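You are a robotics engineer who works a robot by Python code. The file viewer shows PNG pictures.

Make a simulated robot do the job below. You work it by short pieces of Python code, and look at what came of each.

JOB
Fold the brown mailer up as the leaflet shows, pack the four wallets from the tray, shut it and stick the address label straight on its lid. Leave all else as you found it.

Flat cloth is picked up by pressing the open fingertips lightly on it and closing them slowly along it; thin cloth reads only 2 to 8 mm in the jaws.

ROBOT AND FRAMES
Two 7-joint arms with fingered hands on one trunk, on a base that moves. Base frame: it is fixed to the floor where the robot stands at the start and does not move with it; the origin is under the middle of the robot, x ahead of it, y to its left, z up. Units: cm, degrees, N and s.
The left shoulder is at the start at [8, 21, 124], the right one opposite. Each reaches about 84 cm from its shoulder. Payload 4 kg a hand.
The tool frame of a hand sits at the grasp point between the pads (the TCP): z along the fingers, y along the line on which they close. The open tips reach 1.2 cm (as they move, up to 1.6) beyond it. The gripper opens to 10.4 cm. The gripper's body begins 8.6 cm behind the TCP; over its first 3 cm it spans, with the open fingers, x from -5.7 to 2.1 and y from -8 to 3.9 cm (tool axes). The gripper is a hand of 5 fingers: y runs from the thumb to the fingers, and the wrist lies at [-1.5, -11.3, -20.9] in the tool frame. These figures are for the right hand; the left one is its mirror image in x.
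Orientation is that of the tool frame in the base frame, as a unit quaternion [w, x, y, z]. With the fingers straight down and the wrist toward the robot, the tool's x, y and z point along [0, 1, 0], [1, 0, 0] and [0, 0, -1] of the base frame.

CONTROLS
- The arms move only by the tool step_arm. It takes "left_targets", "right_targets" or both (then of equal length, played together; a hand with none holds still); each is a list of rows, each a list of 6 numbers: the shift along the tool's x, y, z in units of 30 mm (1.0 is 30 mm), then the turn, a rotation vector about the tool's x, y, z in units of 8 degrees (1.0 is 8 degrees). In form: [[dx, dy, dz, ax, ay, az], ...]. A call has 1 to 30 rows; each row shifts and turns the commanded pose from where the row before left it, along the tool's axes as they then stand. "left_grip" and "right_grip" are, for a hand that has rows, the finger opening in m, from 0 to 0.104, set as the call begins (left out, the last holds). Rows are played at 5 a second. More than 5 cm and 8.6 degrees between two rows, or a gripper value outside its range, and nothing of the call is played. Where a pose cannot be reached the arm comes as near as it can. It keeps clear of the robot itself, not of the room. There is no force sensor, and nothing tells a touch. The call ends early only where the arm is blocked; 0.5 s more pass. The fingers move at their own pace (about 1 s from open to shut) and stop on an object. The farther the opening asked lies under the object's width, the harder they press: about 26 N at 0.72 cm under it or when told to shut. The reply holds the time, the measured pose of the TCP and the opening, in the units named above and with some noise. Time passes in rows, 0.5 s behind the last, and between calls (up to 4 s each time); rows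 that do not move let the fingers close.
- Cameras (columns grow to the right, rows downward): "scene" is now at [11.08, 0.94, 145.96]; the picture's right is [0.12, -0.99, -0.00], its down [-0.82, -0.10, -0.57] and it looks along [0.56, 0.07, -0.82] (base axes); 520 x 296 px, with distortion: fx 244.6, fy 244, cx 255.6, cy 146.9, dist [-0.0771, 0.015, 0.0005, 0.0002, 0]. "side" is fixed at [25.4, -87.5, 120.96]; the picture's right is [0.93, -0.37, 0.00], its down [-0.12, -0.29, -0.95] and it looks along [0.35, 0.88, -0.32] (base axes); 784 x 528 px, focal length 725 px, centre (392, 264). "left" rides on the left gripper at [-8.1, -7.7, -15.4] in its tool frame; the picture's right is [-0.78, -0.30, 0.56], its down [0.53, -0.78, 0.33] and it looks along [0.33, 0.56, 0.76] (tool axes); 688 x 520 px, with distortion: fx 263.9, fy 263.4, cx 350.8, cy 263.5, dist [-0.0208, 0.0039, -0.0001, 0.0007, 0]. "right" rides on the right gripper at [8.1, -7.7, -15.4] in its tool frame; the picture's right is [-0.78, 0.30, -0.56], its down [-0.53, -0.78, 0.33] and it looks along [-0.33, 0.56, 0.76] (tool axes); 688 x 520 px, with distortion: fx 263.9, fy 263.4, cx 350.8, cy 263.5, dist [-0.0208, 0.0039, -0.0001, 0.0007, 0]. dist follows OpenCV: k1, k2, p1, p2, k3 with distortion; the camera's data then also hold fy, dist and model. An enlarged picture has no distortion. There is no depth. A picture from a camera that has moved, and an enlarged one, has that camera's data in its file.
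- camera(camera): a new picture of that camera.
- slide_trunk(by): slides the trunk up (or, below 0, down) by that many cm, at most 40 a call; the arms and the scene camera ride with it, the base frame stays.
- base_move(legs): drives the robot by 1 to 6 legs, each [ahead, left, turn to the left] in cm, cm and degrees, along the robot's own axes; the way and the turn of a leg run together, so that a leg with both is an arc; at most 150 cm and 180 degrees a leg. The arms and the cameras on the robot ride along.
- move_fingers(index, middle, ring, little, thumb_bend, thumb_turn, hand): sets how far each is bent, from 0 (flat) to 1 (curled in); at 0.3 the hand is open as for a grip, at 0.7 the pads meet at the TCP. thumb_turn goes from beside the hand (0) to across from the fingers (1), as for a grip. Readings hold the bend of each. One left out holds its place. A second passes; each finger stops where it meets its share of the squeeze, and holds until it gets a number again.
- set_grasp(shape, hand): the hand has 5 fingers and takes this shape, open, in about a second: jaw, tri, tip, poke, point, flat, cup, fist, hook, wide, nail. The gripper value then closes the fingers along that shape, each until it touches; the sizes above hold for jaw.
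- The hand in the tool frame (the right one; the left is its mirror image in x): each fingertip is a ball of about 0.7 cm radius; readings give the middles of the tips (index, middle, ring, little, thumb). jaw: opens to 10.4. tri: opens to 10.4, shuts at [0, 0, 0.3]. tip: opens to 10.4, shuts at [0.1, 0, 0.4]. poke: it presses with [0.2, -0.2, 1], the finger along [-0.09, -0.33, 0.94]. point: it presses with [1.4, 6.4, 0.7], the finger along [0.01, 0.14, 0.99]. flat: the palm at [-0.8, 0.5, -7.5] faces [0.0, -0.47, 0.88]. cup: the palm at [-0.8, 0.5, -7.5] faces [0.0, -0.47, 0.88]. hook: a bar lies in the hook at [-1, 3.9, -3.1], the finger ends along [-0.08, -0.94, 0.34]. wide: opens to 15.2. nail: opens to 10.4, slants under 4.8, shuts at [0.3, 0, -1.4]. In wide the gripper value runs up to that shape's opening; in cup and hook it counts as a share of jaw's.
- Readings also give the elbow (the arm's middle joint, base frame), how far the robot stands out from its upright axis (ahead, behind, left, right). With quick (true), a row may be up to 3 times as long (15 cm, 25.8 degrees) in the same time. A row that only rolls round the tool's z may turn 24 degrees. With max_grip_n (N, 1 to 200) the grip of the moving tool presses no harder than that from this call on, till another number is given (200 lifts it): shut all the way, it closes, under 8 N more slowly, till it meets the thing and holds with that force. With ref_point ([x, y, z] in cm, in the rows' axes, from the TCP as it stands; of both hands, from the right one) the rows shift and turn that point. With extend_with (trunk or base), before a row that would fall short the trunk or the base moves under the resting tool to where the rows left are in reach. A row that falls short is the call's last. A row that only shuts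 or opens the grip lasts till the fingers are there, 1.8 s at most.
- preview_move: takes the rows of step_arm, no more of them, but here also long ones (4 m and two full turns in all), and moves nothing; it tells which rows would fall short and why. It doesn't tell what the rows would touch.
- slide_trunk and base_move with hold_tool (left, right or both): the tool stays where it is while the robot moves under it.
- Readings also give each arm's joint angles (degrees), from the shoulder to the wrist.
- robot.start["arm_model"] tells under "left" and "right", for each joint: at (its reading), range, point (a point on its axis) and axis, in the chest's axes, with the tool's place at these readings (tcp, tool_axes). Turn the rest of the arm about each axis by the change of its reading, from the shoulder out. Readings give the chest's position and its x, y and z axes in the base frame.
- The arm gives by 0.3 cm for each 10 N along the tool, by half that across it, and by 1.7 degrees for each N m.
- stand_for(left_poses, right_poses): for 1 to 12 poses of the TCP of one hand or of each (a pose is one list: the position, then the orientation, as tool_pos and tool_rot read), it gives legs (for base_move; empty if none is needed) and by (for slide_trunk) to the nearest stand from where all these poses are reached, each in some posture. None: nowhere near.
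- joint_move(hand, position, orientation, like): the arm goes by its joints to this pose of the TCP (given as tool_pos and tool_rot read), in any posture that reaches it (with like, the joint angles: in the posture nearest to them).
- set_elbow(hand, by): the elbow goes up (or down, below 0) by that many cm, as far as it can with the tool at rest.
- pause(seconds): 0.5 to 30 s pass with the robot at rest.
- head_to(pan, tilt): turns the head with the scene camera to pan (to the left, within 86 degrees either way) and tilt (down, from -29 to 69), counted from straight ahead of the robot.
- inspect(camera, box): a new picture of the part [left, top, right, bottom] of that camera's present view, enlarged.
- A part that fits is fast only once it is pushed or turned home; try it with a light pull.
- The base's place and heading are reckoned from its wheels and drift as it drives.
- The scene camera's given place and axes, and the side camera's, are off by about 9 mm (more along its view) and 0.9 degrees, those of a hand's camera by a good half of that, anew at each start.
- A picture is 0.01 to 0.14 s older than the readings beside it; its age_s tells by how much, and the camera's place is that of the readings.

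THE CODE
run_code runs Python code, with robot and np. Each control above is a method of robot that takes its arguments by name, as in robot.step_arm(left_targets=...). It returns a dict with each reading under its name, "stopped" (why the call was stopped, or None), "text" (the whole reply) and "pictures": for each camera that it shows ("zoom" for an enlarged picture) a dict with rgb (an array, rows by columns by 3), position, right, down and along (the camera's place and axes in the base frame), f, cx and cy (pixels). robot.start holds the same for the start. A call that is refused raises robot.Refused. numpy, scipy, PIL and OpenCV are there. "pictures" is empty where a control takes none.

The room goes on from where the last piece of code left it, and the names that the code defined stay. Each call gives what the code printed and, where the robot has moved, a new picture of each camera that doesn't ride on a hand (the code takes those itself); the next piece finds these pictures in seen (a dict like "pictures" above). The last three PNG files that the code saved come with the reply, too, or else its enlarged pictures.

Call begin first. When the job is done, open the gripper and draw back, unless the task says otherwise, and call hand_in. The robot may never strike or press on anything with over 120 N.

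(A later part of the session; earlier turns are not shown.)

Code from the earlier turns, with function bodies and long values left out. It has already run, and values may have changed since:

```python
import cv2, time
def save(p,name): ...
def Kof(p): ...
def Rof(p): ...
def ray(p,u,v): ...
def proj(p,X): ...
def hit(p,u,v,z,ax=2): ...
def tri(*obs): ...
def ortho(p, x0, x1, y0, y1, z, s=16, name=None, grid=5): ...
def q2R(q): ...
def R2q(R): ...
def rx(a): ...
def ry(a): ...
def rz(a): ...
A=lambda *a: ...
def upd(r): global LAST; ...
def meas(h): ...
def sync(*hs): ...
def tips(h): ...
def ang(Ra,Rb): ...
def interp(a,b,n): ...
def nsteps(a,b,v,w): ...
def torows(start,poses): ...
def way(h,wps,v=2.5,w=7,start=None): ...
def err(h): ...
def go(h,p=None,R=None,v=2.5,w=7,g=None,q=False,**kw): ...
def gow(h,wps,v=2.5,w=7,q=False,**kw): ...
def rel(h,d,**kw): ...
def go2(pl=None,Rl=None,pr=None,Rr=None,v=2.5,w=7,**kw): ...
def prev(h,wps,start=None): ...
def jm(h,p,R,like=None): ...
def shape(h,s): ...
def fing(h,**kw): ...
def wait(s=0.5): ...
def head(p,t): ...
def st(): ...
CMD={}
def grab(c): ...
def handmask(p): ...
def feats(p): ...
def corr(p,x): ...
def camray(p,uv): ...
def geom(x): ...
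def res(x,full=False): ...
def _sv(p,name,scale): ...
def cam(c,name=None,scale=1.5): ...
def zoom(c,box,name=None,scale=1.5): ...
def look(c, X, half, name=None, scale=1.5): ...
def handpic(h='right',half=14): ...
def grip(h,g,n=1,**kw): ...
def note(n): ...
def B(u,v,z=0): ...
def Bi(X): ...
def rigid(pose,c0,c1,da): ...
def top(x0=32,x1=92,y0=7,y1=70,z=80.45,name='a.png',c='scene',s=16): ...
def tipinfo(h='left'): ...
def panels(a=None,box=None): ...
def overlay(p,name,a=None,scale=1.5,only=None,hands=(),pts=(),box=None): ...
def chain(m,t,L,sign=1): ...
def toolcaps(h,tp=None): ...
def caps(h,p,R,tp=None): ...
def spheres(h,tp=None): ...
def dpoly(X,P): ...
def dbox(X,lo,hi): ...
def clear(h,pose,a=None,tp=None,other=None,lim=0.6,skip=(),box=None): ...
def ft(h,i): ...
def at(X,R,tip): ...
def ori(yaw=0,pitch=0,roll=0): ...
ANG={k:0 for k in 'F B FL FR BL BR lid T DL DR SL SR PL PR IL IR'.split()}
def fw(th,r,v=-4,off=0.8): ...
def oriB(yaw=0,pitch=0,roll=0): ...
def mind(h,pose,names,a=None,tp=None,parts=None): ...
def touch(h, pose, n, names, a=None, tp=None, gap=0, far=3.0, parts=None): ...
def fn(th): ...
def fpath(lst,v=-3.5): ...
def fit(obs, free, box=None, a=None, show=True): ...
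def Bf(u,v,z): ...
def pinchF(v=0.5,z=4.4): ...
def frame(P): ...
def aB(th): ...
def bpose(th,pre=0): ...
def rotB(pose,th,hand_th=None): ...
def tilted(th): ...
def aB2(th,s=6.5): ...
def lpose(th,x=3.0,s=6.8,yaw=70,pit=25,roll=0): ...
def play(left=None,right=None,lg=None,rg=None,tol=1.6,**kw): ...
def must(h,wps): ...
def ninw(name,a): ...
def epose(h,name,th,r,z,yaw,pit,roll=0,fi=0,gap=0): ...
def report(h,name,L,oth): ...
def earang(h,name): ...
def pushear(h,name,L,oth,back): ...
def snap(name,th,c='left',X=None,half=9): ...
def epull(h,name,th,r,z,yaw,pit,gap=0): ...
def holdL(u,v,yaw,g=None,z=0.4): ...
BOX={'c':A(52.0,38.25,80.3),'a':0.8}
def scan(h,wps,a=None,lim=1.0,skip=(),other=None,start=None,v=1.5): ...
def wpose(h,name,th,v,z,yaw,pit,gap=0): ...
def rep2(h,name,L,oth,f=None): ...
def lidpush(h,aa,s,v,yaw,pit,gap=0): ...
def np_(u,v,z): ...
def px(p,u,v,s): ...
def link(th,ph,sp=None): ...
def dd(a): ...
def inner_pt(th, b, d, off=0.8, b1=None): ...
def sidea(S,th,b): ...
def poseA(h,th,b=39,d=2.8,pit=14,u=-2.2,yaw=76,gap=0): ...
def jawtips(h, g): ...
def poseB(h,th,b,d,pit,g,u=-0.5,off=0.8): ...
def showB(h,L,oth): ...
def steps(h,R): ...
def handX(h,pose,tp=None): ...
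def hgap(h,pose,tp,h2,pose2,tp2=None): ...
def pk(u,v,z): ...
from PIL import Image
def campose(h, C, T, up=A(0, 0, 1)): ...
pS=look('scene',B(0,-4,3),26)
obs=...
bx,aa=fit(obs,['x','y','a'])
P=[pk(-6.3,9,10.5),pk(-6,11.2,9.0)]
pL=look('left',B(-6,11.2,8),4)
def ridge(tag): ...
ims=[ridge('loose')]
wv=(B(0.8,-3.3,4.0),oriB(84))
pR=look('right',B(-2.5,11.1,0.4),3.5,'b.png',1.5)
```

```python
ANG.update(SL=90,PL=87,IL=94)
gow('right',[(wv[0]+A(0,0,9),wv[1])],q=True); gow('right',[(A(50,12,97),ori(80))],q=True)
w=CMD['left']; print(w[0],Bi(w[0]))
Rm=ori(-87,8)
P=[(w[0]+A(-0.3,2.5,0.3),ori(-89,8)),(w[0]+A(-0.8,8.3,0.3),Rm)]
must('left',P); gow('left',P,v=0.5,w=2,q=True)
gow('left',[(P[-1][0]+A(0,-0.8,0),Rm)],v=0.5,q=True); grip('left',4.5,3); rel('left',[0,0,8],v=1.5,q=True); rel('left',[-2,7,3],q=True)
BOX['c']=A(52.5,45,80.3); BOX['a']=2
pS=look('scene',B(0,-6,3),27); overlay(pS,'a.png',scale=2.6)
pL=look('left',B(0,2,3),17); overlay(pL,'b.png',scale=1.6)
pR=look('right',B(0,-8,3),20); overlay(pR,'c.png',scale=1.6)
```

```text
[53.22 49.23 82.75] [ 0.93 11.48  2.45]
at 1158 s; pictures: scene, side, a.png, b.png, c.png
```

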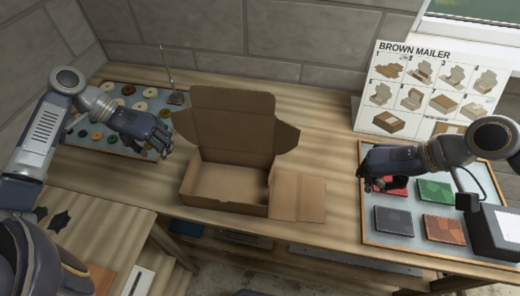

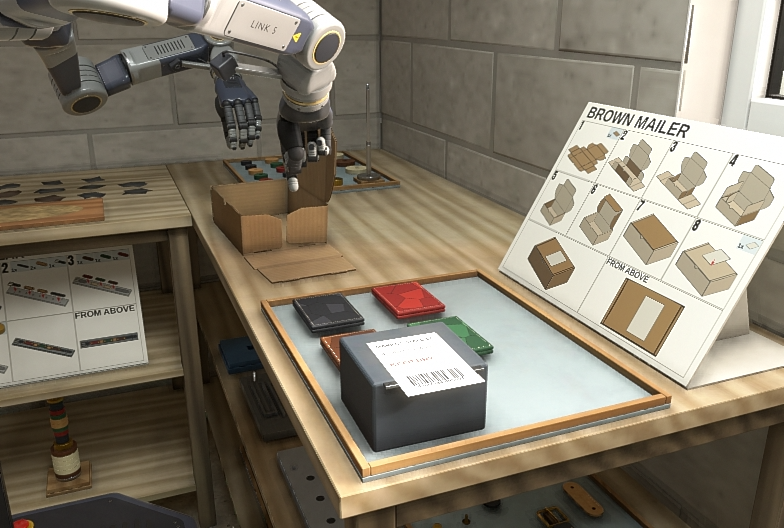

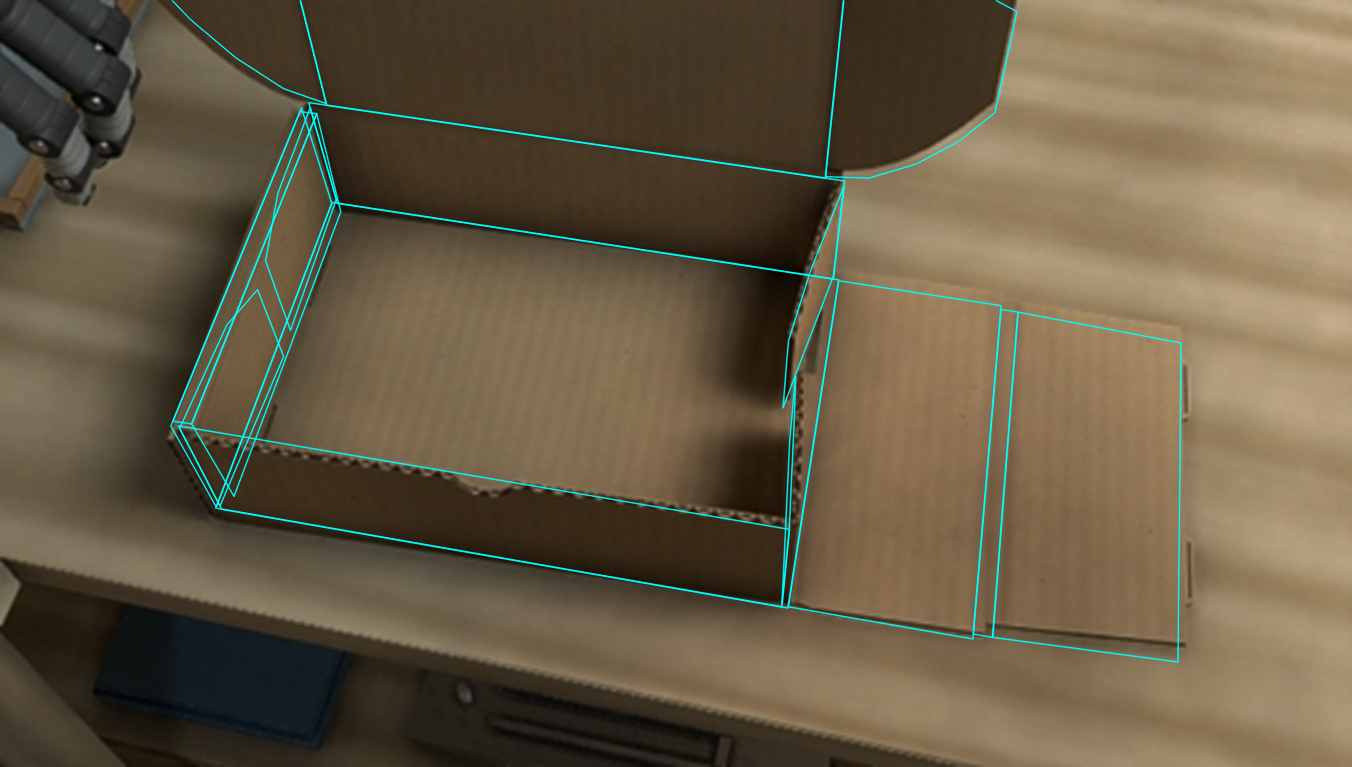

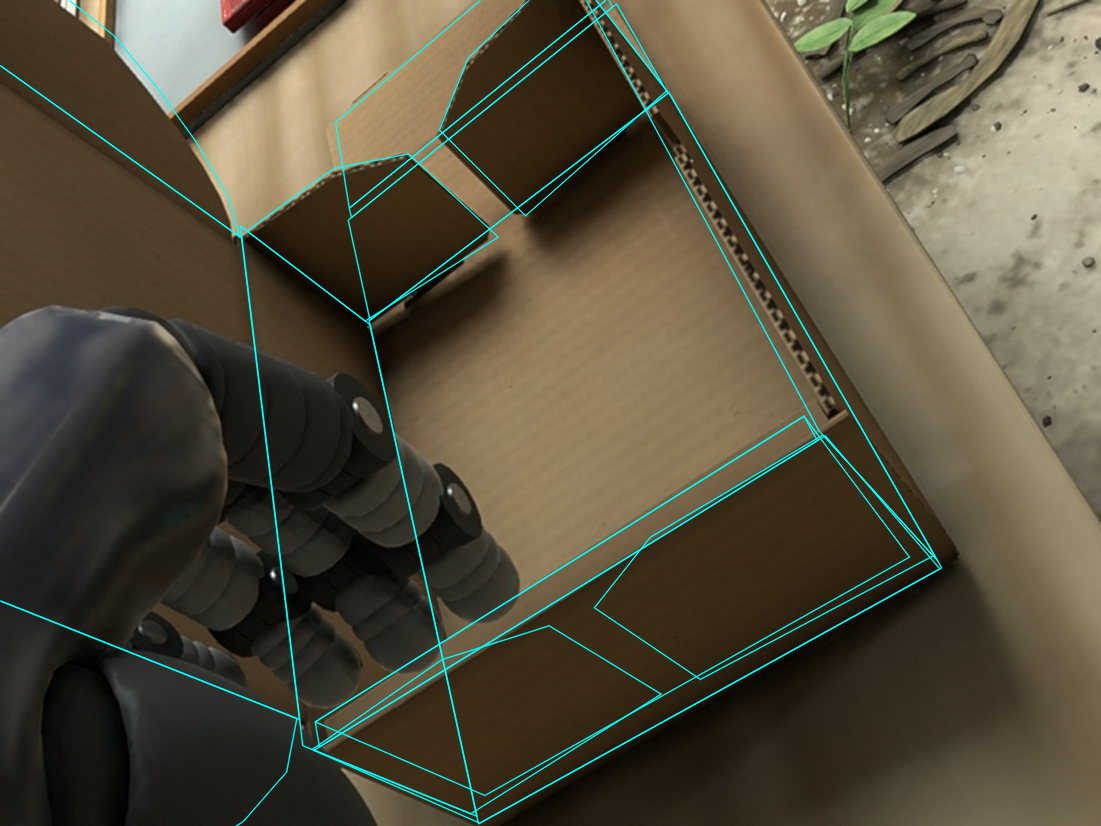

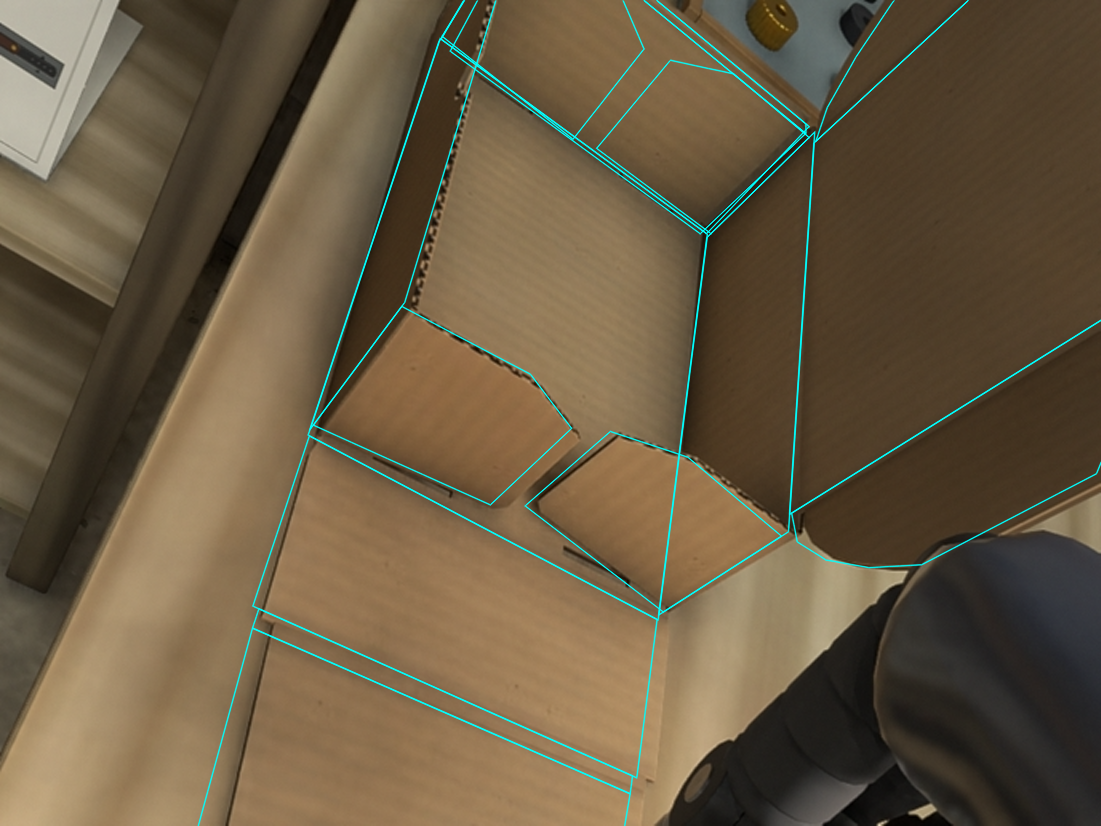

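```python
obs=[(pS,'IR',1,1185,644,2.6),(pS,'IR',2,1181,328,2.6),(pS,'SL',2,168,436,2.6),(pS,'SR',2,1003,295,2.6),(pL,'SL',2,847,411,1.6),(pL,'SL',3,959,553,1.6),(pR,'SR',1,262,619,1.6),(pR,'SR',2,655,780,1.6),(pS,'B',1,843,173,2.6),(pR,'B',1,803,528,1.6),(pR,'FR',2,580,437,1.6),(pR,'BR',2,618,434,1.6),(pS,'FR',2,803,372,2.6),(pS,'BR',2,793,335,2.6)]
bx,aa=fit(obs,['x','y','a','B','FR','BR']); BOX.update(bx); ANG.update(B=aa['B'],FR=aa['FR'],BR=aa['BR'],F=90.5)
shape('left','tip'); wait(0.5)
wl=(B(-1.0,2.0,0.2),oriB(-88)); print(clear('left',(wl[0]+A(0,0,1),wl[1]),lim=1.5,skip=['base']))
P=[(wl[0]+A(0,0,11),wl[1]),(wl[0]+A(0,0,1.5),wl[1])]; scan('left',P,skip=['base'],other=CMD['right'])
gow('left',P,q=True); gow('left',[wl],v=0.4)
shape('right','jaw'); grip('right',3.5,5)
Rj=oriB(86.5)
w1=(B(-1.2,-11.0,4.3),Rj); w0=(w1[0]+A(0,0,7),Rj); w2=(B(-1.2,-13.0,4.3),Rj)
scan('right',[w0,w1],other=CMD['left'],lim=1.0); must('right',[w0,w1,w2])
pD=look('side',B(6,-12,14),14); overlay(pD,'a.png',scale=1.3)
```

```text
fit {'c': array([52.38, 44.92, 80.3 ]), 'a': np.float64(3.8323027716018068)} {'B': np.float64(87.3), 'FR': np.float64(94.5), 'BR': np.float64(99.3)} res [0.01 0.17 0.23 0.24 0.17 0.22 0.08 0.31 0.1  0.29 0.14 0.08 0.04 0.09]
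ix3/table:0.2
  near ([-1.0, 2.0, 1.7], 'ix3/table:0.7')
left at [51.19 46.9  81.02] err [-0.06  0.05  0.52] 0.17
  near ([-1.2, -11.0, 8.5], 'md2/other palm:3.7')
  near ([-1.2, -11.0, 7.1], 'md1/other palm:3.2')
  near ([-1.2, -11.0, 5.7], 'rg3/BR:1 md1/other palm:2.9')
  near ([-1.2, -11.0, 4.3], 'rg3/BR:1 md2/other ix1:2.8')
at 1169 s; pictures: scene, side, a.png
```

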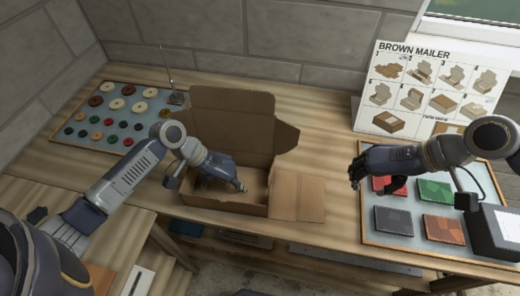

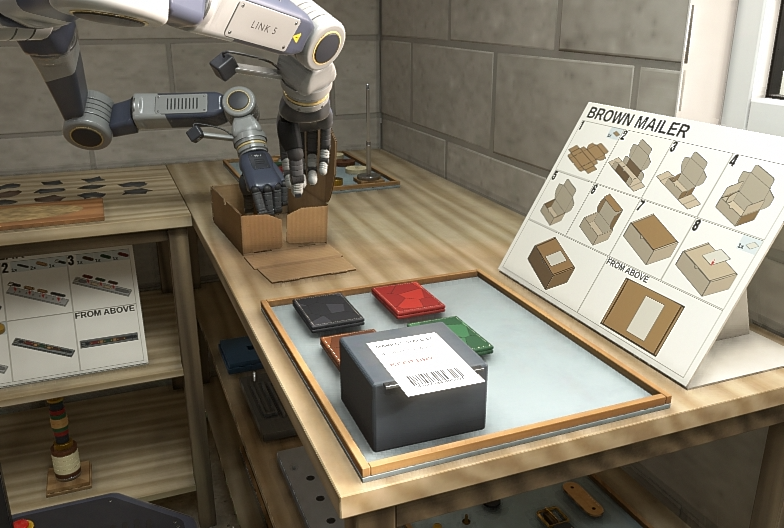

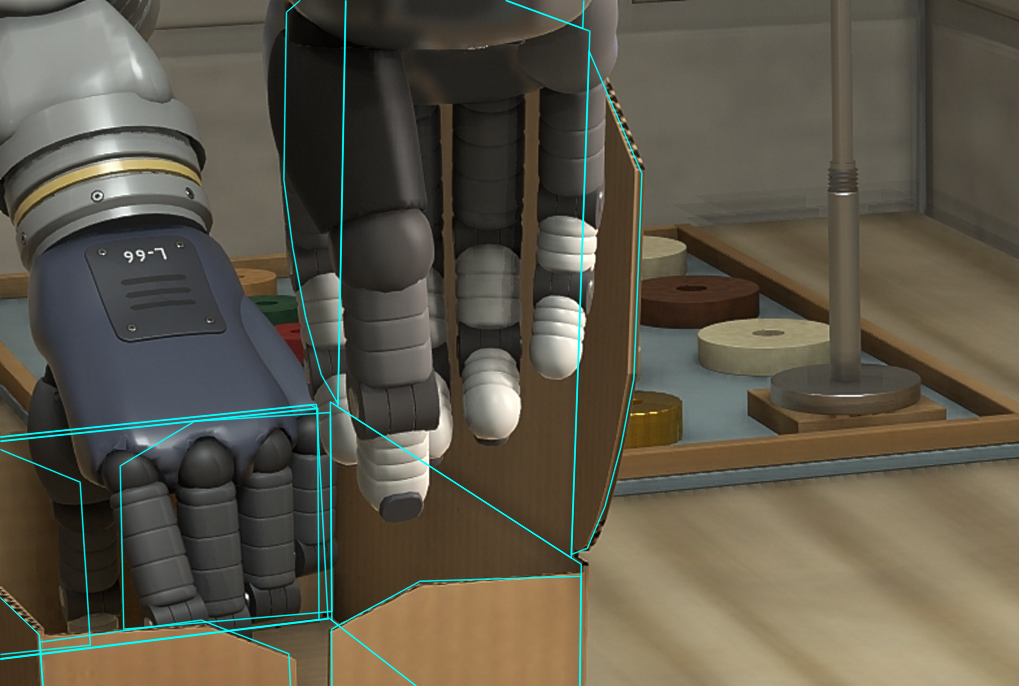

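```python
gow('right',[w0],q=True); gow('right',[w1],v=1.2,q=True); gow('right',[w2],v=0.3,q=True)
print(np.round([Bi(x) for x in tips('right')],2))
gow('right',[(B(-1.2,-12,4.3),Rj),(B(-1.2,-12,11),Rj),(B(-1.2,-20,13),Rj)],v=1.2,q=True)
ANG.update(FR=92,BR=92)
for th,b in ((45,50),(55,52),(65,54),(75,55),(85,55),(58,41),(70,42)):
    pn=panels(sidea('R',th,b)); Q=np.array([pn['IR'][3]+(pn['IR'][2]-pn['IR'][3])*t for t in np.linspace(0,1,15)]); print(th,b,round(min(dpoly(Q,pn[k]).min() for k in('DR','lid','B')),2))
pS=look('scene',B(0,-12,3),14); overlay(pS,'a.png',scale=2)
pR=look('right',B(0,-11,3),14); overlay(pR,'b.png',scale=1.6)
```

```text
[[ -1.4  -10.5    3.77]
 [  0.31 -10.55   3.71]
 [  1.78 -10.73   4.23]
 [  3.5  -10.61   5.44]
 [ -1.15 -15.62   3.91]]
45 50 0.61
55 52 0.49
65 54 0.46
75 55 0.46
85 55 0.46
58 41 0.48
70 42 0.44
at 1181 s; pictures: scene, side, a.png, b.png
```

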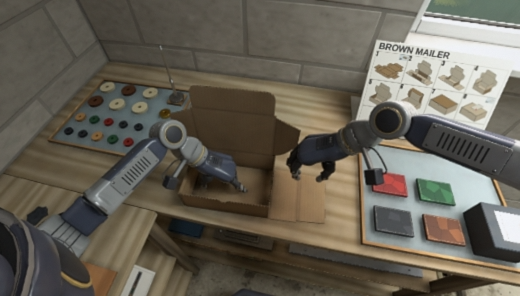

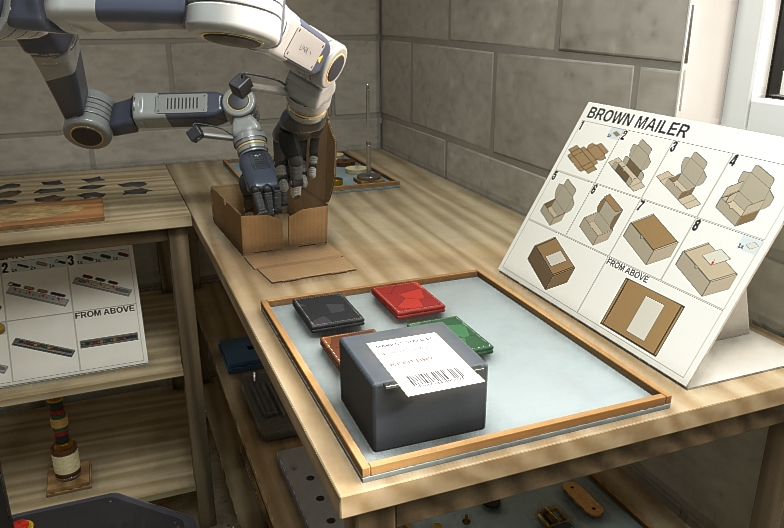

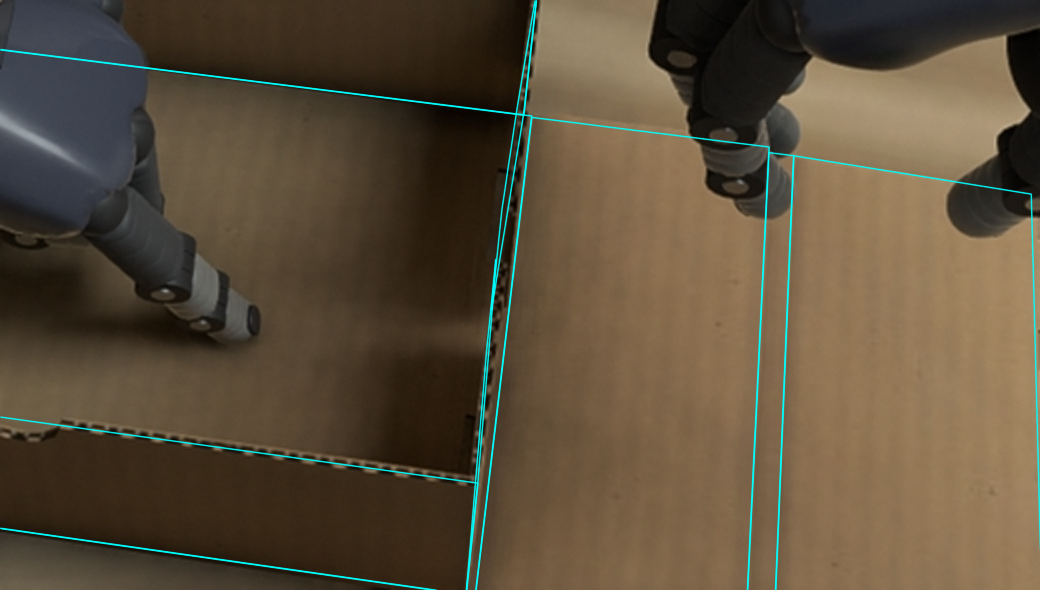

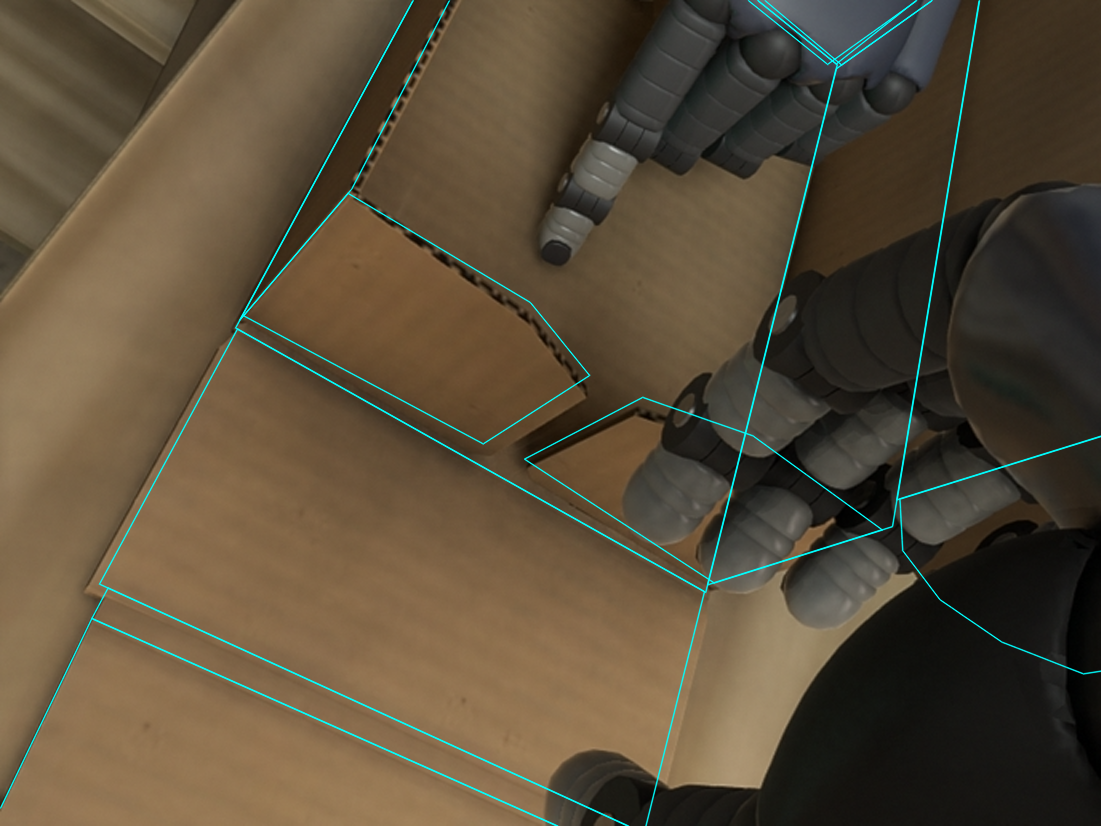

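```python
ANG.update(FR=91,BR=91)
rel('right',[0,-7,0],q=True)
rel('left',[0,0,1.8],v=1,q=True)
wl=(B(-1.0,-2.3,0.12),oriB(-88)); print(clear('left',(wl[0]+A(0,0,1),wl[1]),lim=1.5,skip=['base']))
gow('left',[(wl[0]+A(0,0,1.8),wl[1])],q=True); gow('left',[wl],v=0.4)
shape('right','nail'); grip('right',4,5); fing('right',index=1.0); wait(0.5); print(LAST['right_fingertips'][4])
Rn=oriB(90,-5); tn=ft('right',4).copy()
def np_(u,v,z): return at(B(u,v,z),Rn,tn)
print(clear('right',np_(-0.8,-28.4,0.8),lim=2.0,other=CMD['left']))
must('right',[np_(-0.8,-28.4,5),np_(-0.8,-28.4,0.35),np_(-0.8,-26.8,0.35),np_(-0.8,-22,8)])
gow('right',[np_(-0.8,-28.4,5),np_(-0.8,-28.4,1.2)],q=True)
for z in (0.6,0.3):
    gow('right',[np_(-0.8,-28.4,z)],v=0.3,q=True); print(Bi(tips('right')[4]),err('right'))
pR=look('right',B(-0.8,-27,0.5),6); overlay(pR,'b.png',scale=1.4)
pS=look('scene',B(-0.8,-24,1),10); overlay(pS,'a.png',scale=2)
```

```text
ix3/table:0.2
left at [51.56 42.55 81.05] err [ 0.02 -0.01  0.63] 0.33
[0.11, -2.82, -1.56]
th3/table:0 th3/IR:0.8 md1/IR:1 md2/IR:1 ix2/IR:1.1 md3/IR:1.1 ix3/IR:1.2 ix1/IR:1.4 rg1/IR:1.6
[ -0.73 -28.37   0.51] (array([ 0.07,  0.03, -0.09]), np.float64(0.1))
[ -0.68 -28.32   0.42] (array([0.13, 0.08, 0.12]), np.float64(0.19))
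at 1197 s; pictures: scene, side, b.png, a.png
```

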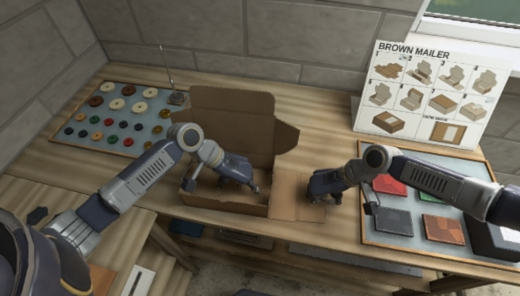

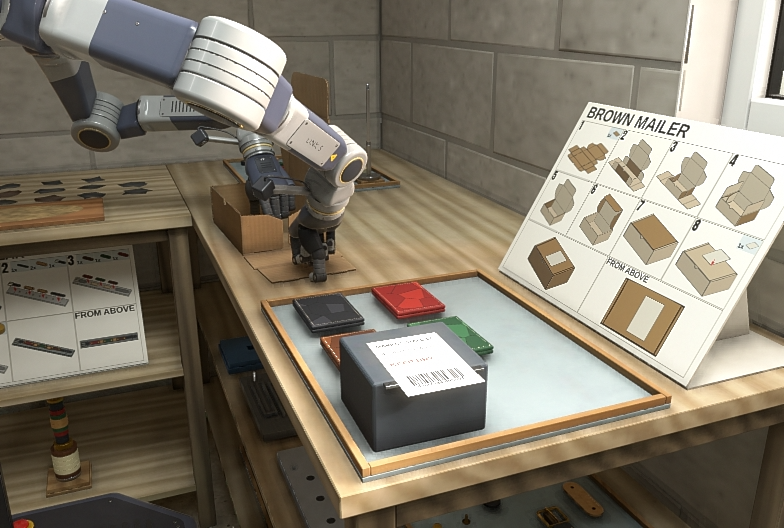

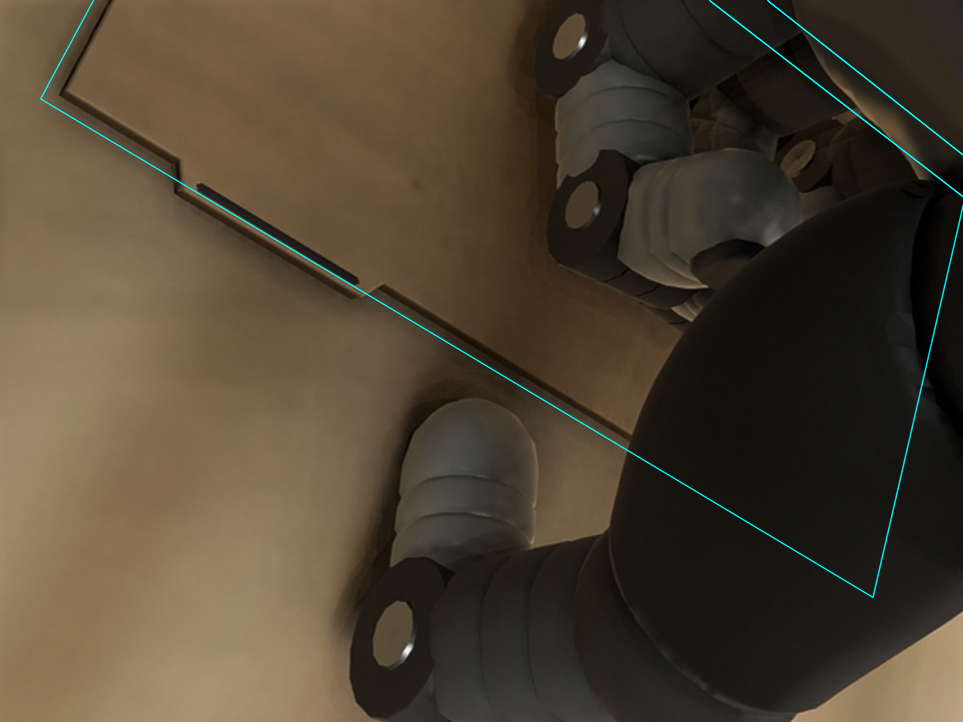

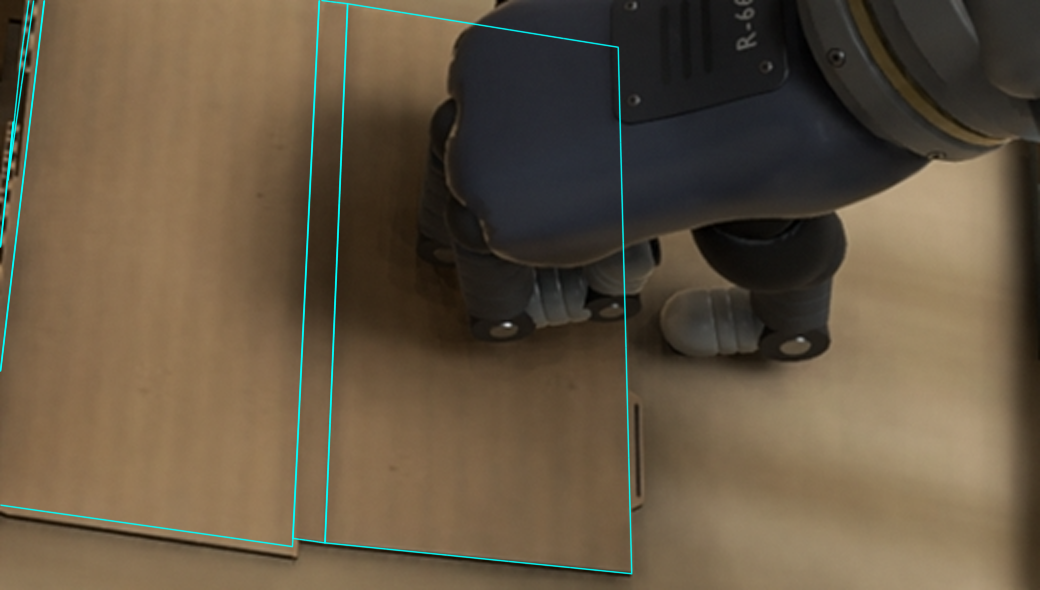

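```python
gow('right',[np_(-0.8,-28.4,0.2)],v=0.2,q=True)
for v in (-27.6,-27.3,-27.1,-26.95):
    gow('right',[np_(-0.8,v,0.2)],v=0.2,q=True); print(v,Bi(tips('right')[4]),err('right'),LAST['right_fingertips'][4])
pR=look('right',B(-0.8,-27,0.5),6); overlay(pR,'b.png',scale=1.2)
```

```text
-27.6 [ -0.73 -27.64   0.49] (array([ 0.09, -0.12,  0.36]), np.float64(0.18)) [0.12, -2.74, -1.49]
-27.3 [ -0.75 -27.39   0.47] (array([ 0.08, -0.16,  0.34]), np.float64(0.24)) [0.12, -2.74, -1.49]
-27.1 [ -0.7  -27.29   0.36] (array([ 0.13, -0.26,  0.23]), np.float64(0.24)) [0.12, -2.74, -1.49]
-26.95 [ -0.77 -27.21   0.54] (array([ 0.24, -0.16,  0.36]), np.float64(0.24)) [0.3, -2.9, -1.53]
at 1203 s; pictures: scene, side, b.png
```

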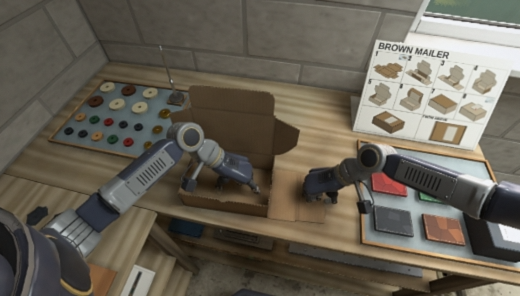

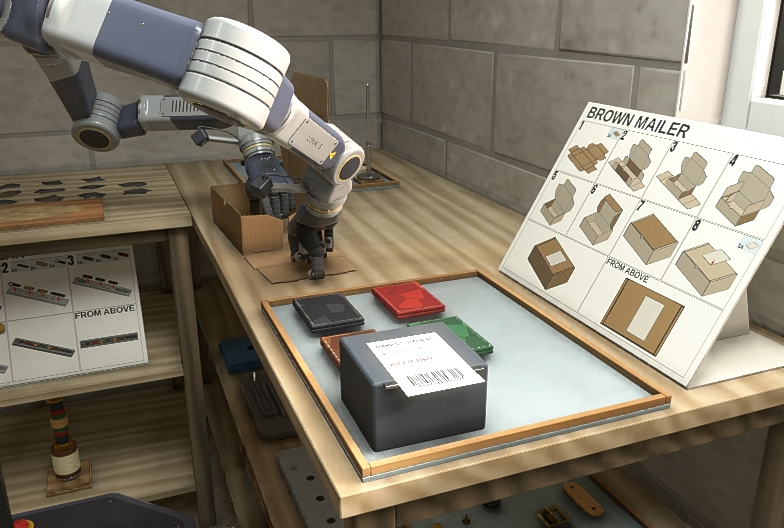

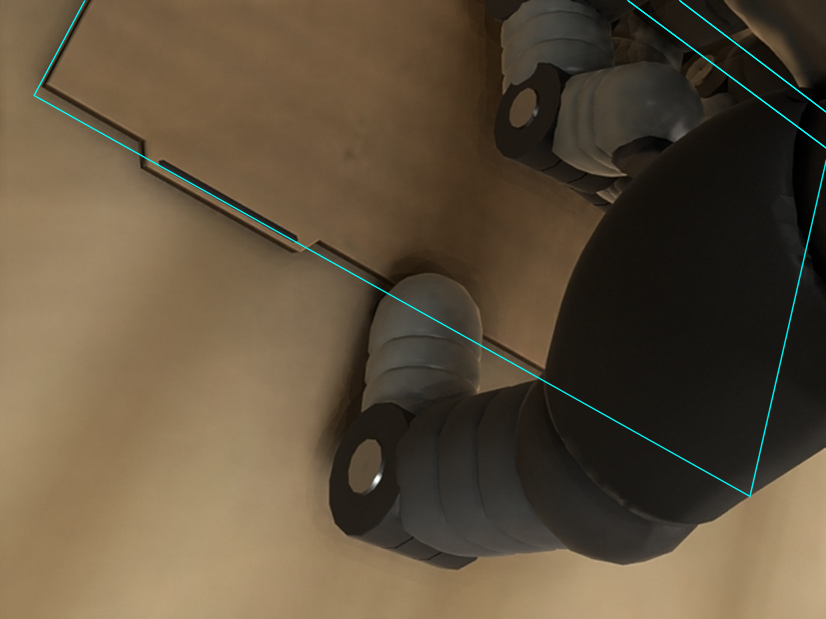

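```python
P=[np_(-0.8,-26.85,0.22)]
for ph in (2,5,9,14,19,24,29,34,39,44,49,54,59,64,69,74):
    e=link(0,ph)+A(0.62-0.22,0.42-0.05)-0.52*A(np.cos(np.radians(ph)),np.sin(np.radians(ph))); P.append(np_(-0.8,-e[0],e[1]))
play(right=P); print(Bi(tips('right')[4]),err('right'),LAST['right_fingertips'][4])
pS=look('scene',B(-0.8,-18,1),16); overlay(pS,'a.png',sidea('R',0,74),scale=2)
P=[]
for ph,pl_ in ((68,0.45),(62,0.4),(56,0.35),(50,0.3),(44,0.2),(40,-0.3),(40,-1.5)):
    e=link(0,ph)+A(0.40,0.42)-pl_*A(np.cos(np.radians(ph)),np.sin(np.radians(ph))); P.append(np_(-0.8,-e[0],e[1]))
play(right=P)
gow('right',[np_(-0.8,-33,9)],q=True)
shape('right','flat'); wait(1.0)
pS=look('scene',B(-0.8,-18,1),16); overlay(pS,'b.png',sidea('R',0,39),scale=2)
pR=look('right',B(-1,-20,2),12); overlay(pR,'c.png',sidea('R',0,39),scale=1.4)
```

```text
[ -0.89 -21.96   7.74] (array([ 0.11, -0.01,  0.51]), np.float64(0.24)) [0.3, -2.9, -1.53]
at 1215 s; pictures: scene, side, a.png, b.png, c.png
```

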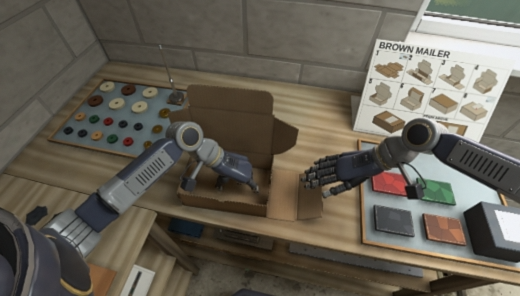

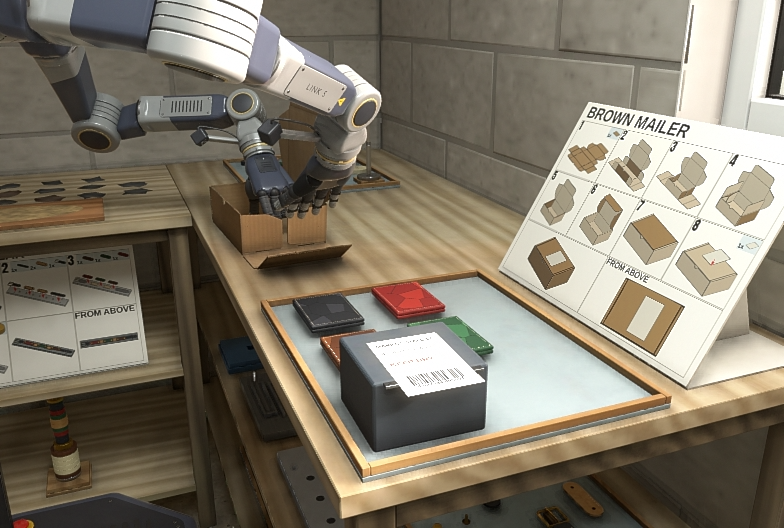

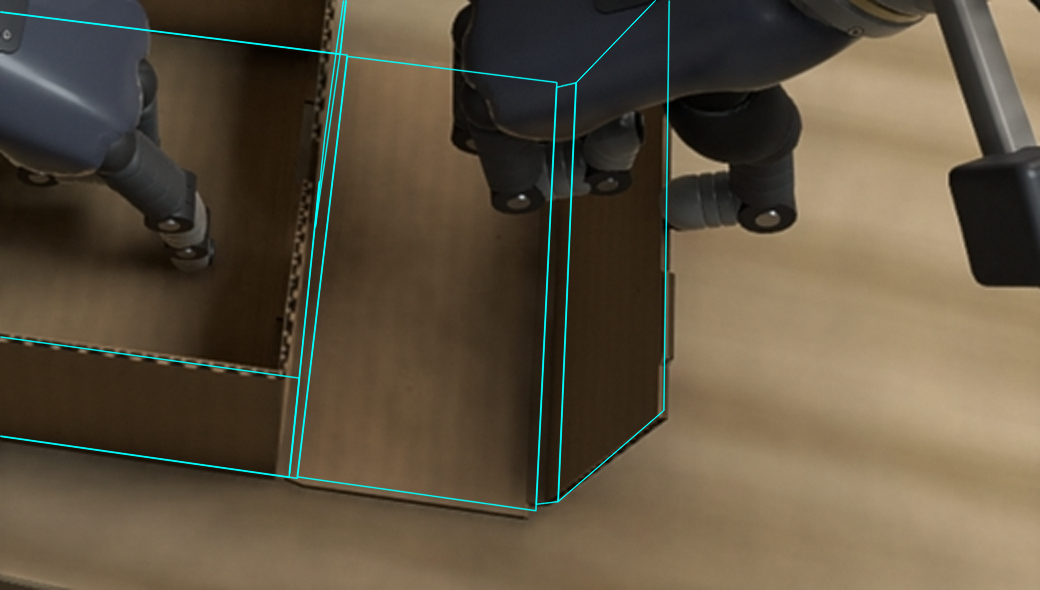

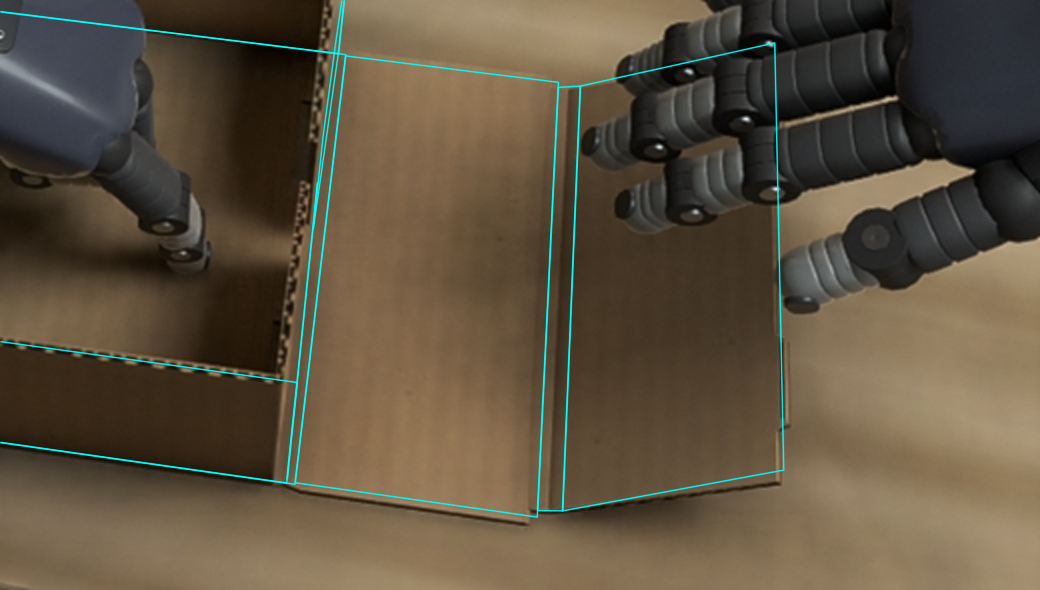

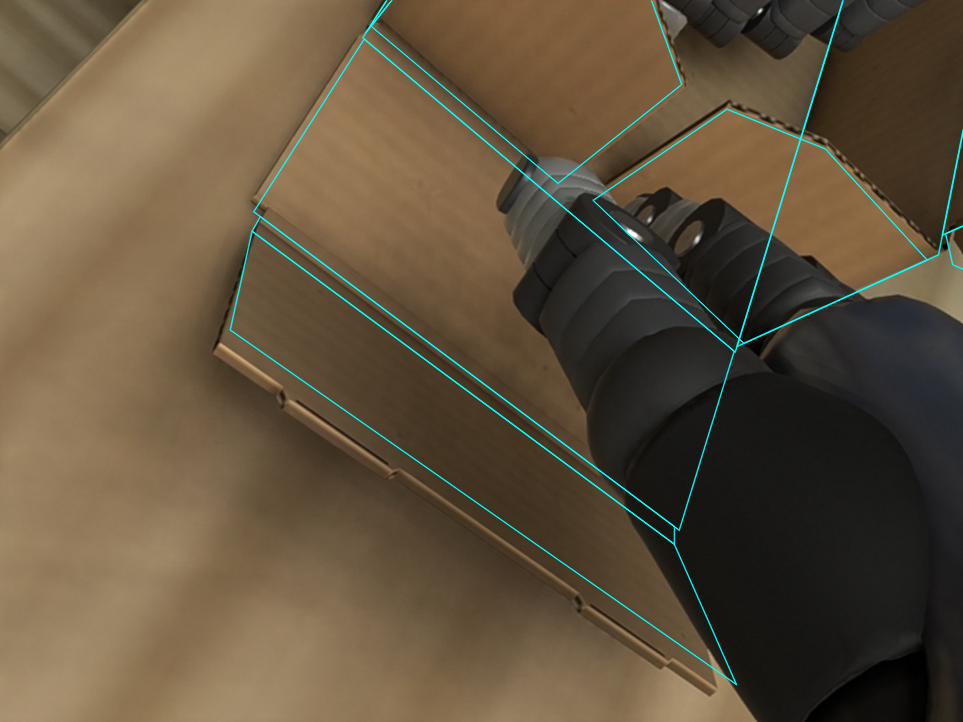

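```python
BOX['c']=B(-0.05,0.25,0); ANG.update(sidea('R',0,33))
WA=[]
for th,b in ((0,33),(8,34),(16,38),(25,42),(35,46),(45,49),(55,51),(65,52),(73,53),(80,54),(86,55)):
    w=poseA('right',th,b=b,d=3.0,pit=17,u=-1.2,yaw=82); WA.append(w); print(th,Bi(w[0]+w[1]@ft('right',1)),clear('right',w,sidea('R',th,b),other=CMD['left'],lim=0.8),'|',clear('left',CMD['left'],sidea('R',th,b+5),skip=['base','table'],lim=1.5))
w0=WA[0]; pre=(w0[0]+rz(BOX['a'])@A(-0.5,-4.8,0.6),w0[1]); pre2=(pre[0]+A(0,0,6),pre[1])
cur=CMD['right']; mid=(cur[0]+A(0,-5,1.5),cur[1])
scan('right',[mid,pre2,pre,w0],other=CMD['left']); print(prev('right',[mid,pre2,pre]+WA)[:300])
```

```text
0 [ -1.2  -22.84   1.1 ] md2/IR:0 ix2/IR:0.1 md3/IR:0.1 ix3/IR:0.2 md1/IR:0.4 md3/table:0.4 rg2/IR:0.5 rg3/IR:0.6 th1/tray:0.9 | ix3/table:-1
8 [ -1.2  -22.43   2.83] md3/IR:0 md2/IR:0.1 ix2/IR:0.3 ix3/IR:0.3 rg3/IR:0.7 | ix3/table:-1
16 [ -1.2  -21.8    4.48] md3/IR:0 ix3/IR:0.4 md2/IR:0.5 | ix3/table:-1
25 [ -1.2  -20.81   6.15] md3/IR:0 ix3/IR:0.6 | ix3/table:-1
35 [ -1.2  -19.4    7.73] md3/IR:0 ix3/IR:0.7 | ix3/table:-1
45 [ -1.2  -17.78   8.98] md3/IR:-0 ix3/IR:0.8 | ix3/table:-1
55 [ -1.2  -16.02   9.88] md3/IR:-0 ix3/IR:0.8 | ix3/table:-1
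65 [ -1.2  -14.19  10.45] md3/IR:0 ix3/IR:0.8 | ix3/table:-1
73 [ -1.2  -12.67  10.66] md3/IR:0 ix3/IR:0.8 | ix3/table:-1
80 [ -1.2  -11.32  10.66] md3/IR:-0 ix3/IR:0.7 | ix3/table:-1
86 [ -1.2  -10.17  10.52] md3/IR:0 ix3/IR:0.7 md3/other palm:3.1 | ix3/table:-1 palm/IR:1.5
  near ([-4.0, -37.0, -3.2], 'th2/tray:0.7 md3/table:1')
  near ([-3.8, -35.8, -3.4], 'th1/tray:0.6 md3/table:0.8')
  near ([-3.7, -34.6, -3.5], 'th1/tray:0.4 md3/table:0.7')
  near ([-3.6, -33.4, -3.7], 'md2/IR:0.5 md3/table:0.5 ix2/IR:0.6 th1/tray:0.6 ix3/IR:0.7 md3/IR:0.7')
  near ([-3.5, -32.2, -3.8], 'md2/IR:0 ix2/IR:0.1 md3/IR:0.1 ix3/IR:0.2 md1/IR:0.4 md3/table:0.4 rg2/IR:0.5 rg3/IR:0.6 ix1/IR:0.8')
every row is in reach
right fingertips at the last pose, as now bent (base frame): [[49.7, 34.0, 91.1], [52.0, 35.0, 90.9], [54.1, 33.8, 91.1], [56.2, 31.2, 91.6], [46.6, 29.9, 92.2]]
at 1217 s; pictures: scene, side
```

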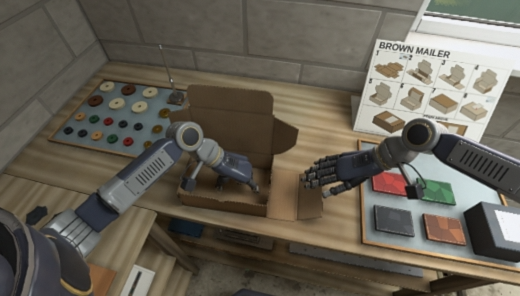

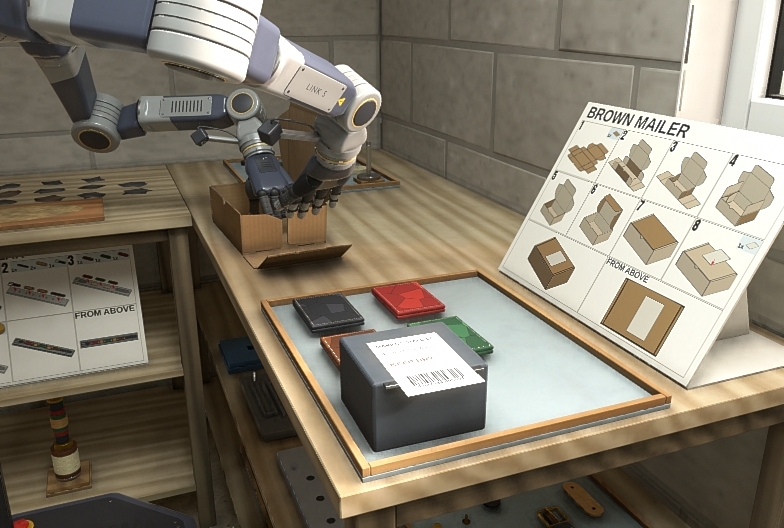

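```python
WA=[]
for th,b,d in ((0,33,3.7),(8,34,3.5),(16,38,3.3),(25,42,3.1),(35,46,3),(45,49,3),(55,51,3),(65,52,3),(73,53,3),(80,54,3),(86,55,3)):
    WA.append(poseA('right',th,b=b,d=d,pit=13,u=-1.2,yaw=82))
w0=WA[0]; pre=(w0[0]+rz(BOX['a'])@A(-0.5,-4.2,0.8),w0[1]); pre2=(pre[0]+A(0,0,6),pre[1])
scan('right',[mid,pre2,pre,w0],other=CMD['left'],lim=1.2); must('right',[mid,pre2,pre]+WA)
gow('right',[mid,pre2],q=True); gow('right',[pre,w0],v=1.0,q=True); print(Bi(tips('right')[1]))
gow('right',WA[1:7],v=0.6,q=True); print(Bi(tips('right')[1]),err('left'))
pS=look('scene',B(0,-13,6),16); overlay(pS,'a.png',sidea('R',55,51),scale=2)
```

```text
near ([-3.8, -36.0, -2.3], 'md3/table:1.2')
  near ([-3.7, -34.6, -2.6], 'md2/IR:0.5 ix2/IR:0.7 md3/IR:0.7 ix3/IR:0.8 md3/table:0.9')
  near ([-3.5, -33.2, -2.9], 'ix2/IR:0 md2/IR:0 ix3/IR:0.1 md3/IR:0.1 rg2/IR:0.4 md3/table:0.6 rg3/IR:0.6 md1/IR:0.8')
[ -0.98 -23.55   1.33]
[ -1.05 -16.22   9.66] (array([ 0.15, -0.09,  0.75]), np.float64(0.91))
at 1229 s; pictures: scene, side, a.png
```

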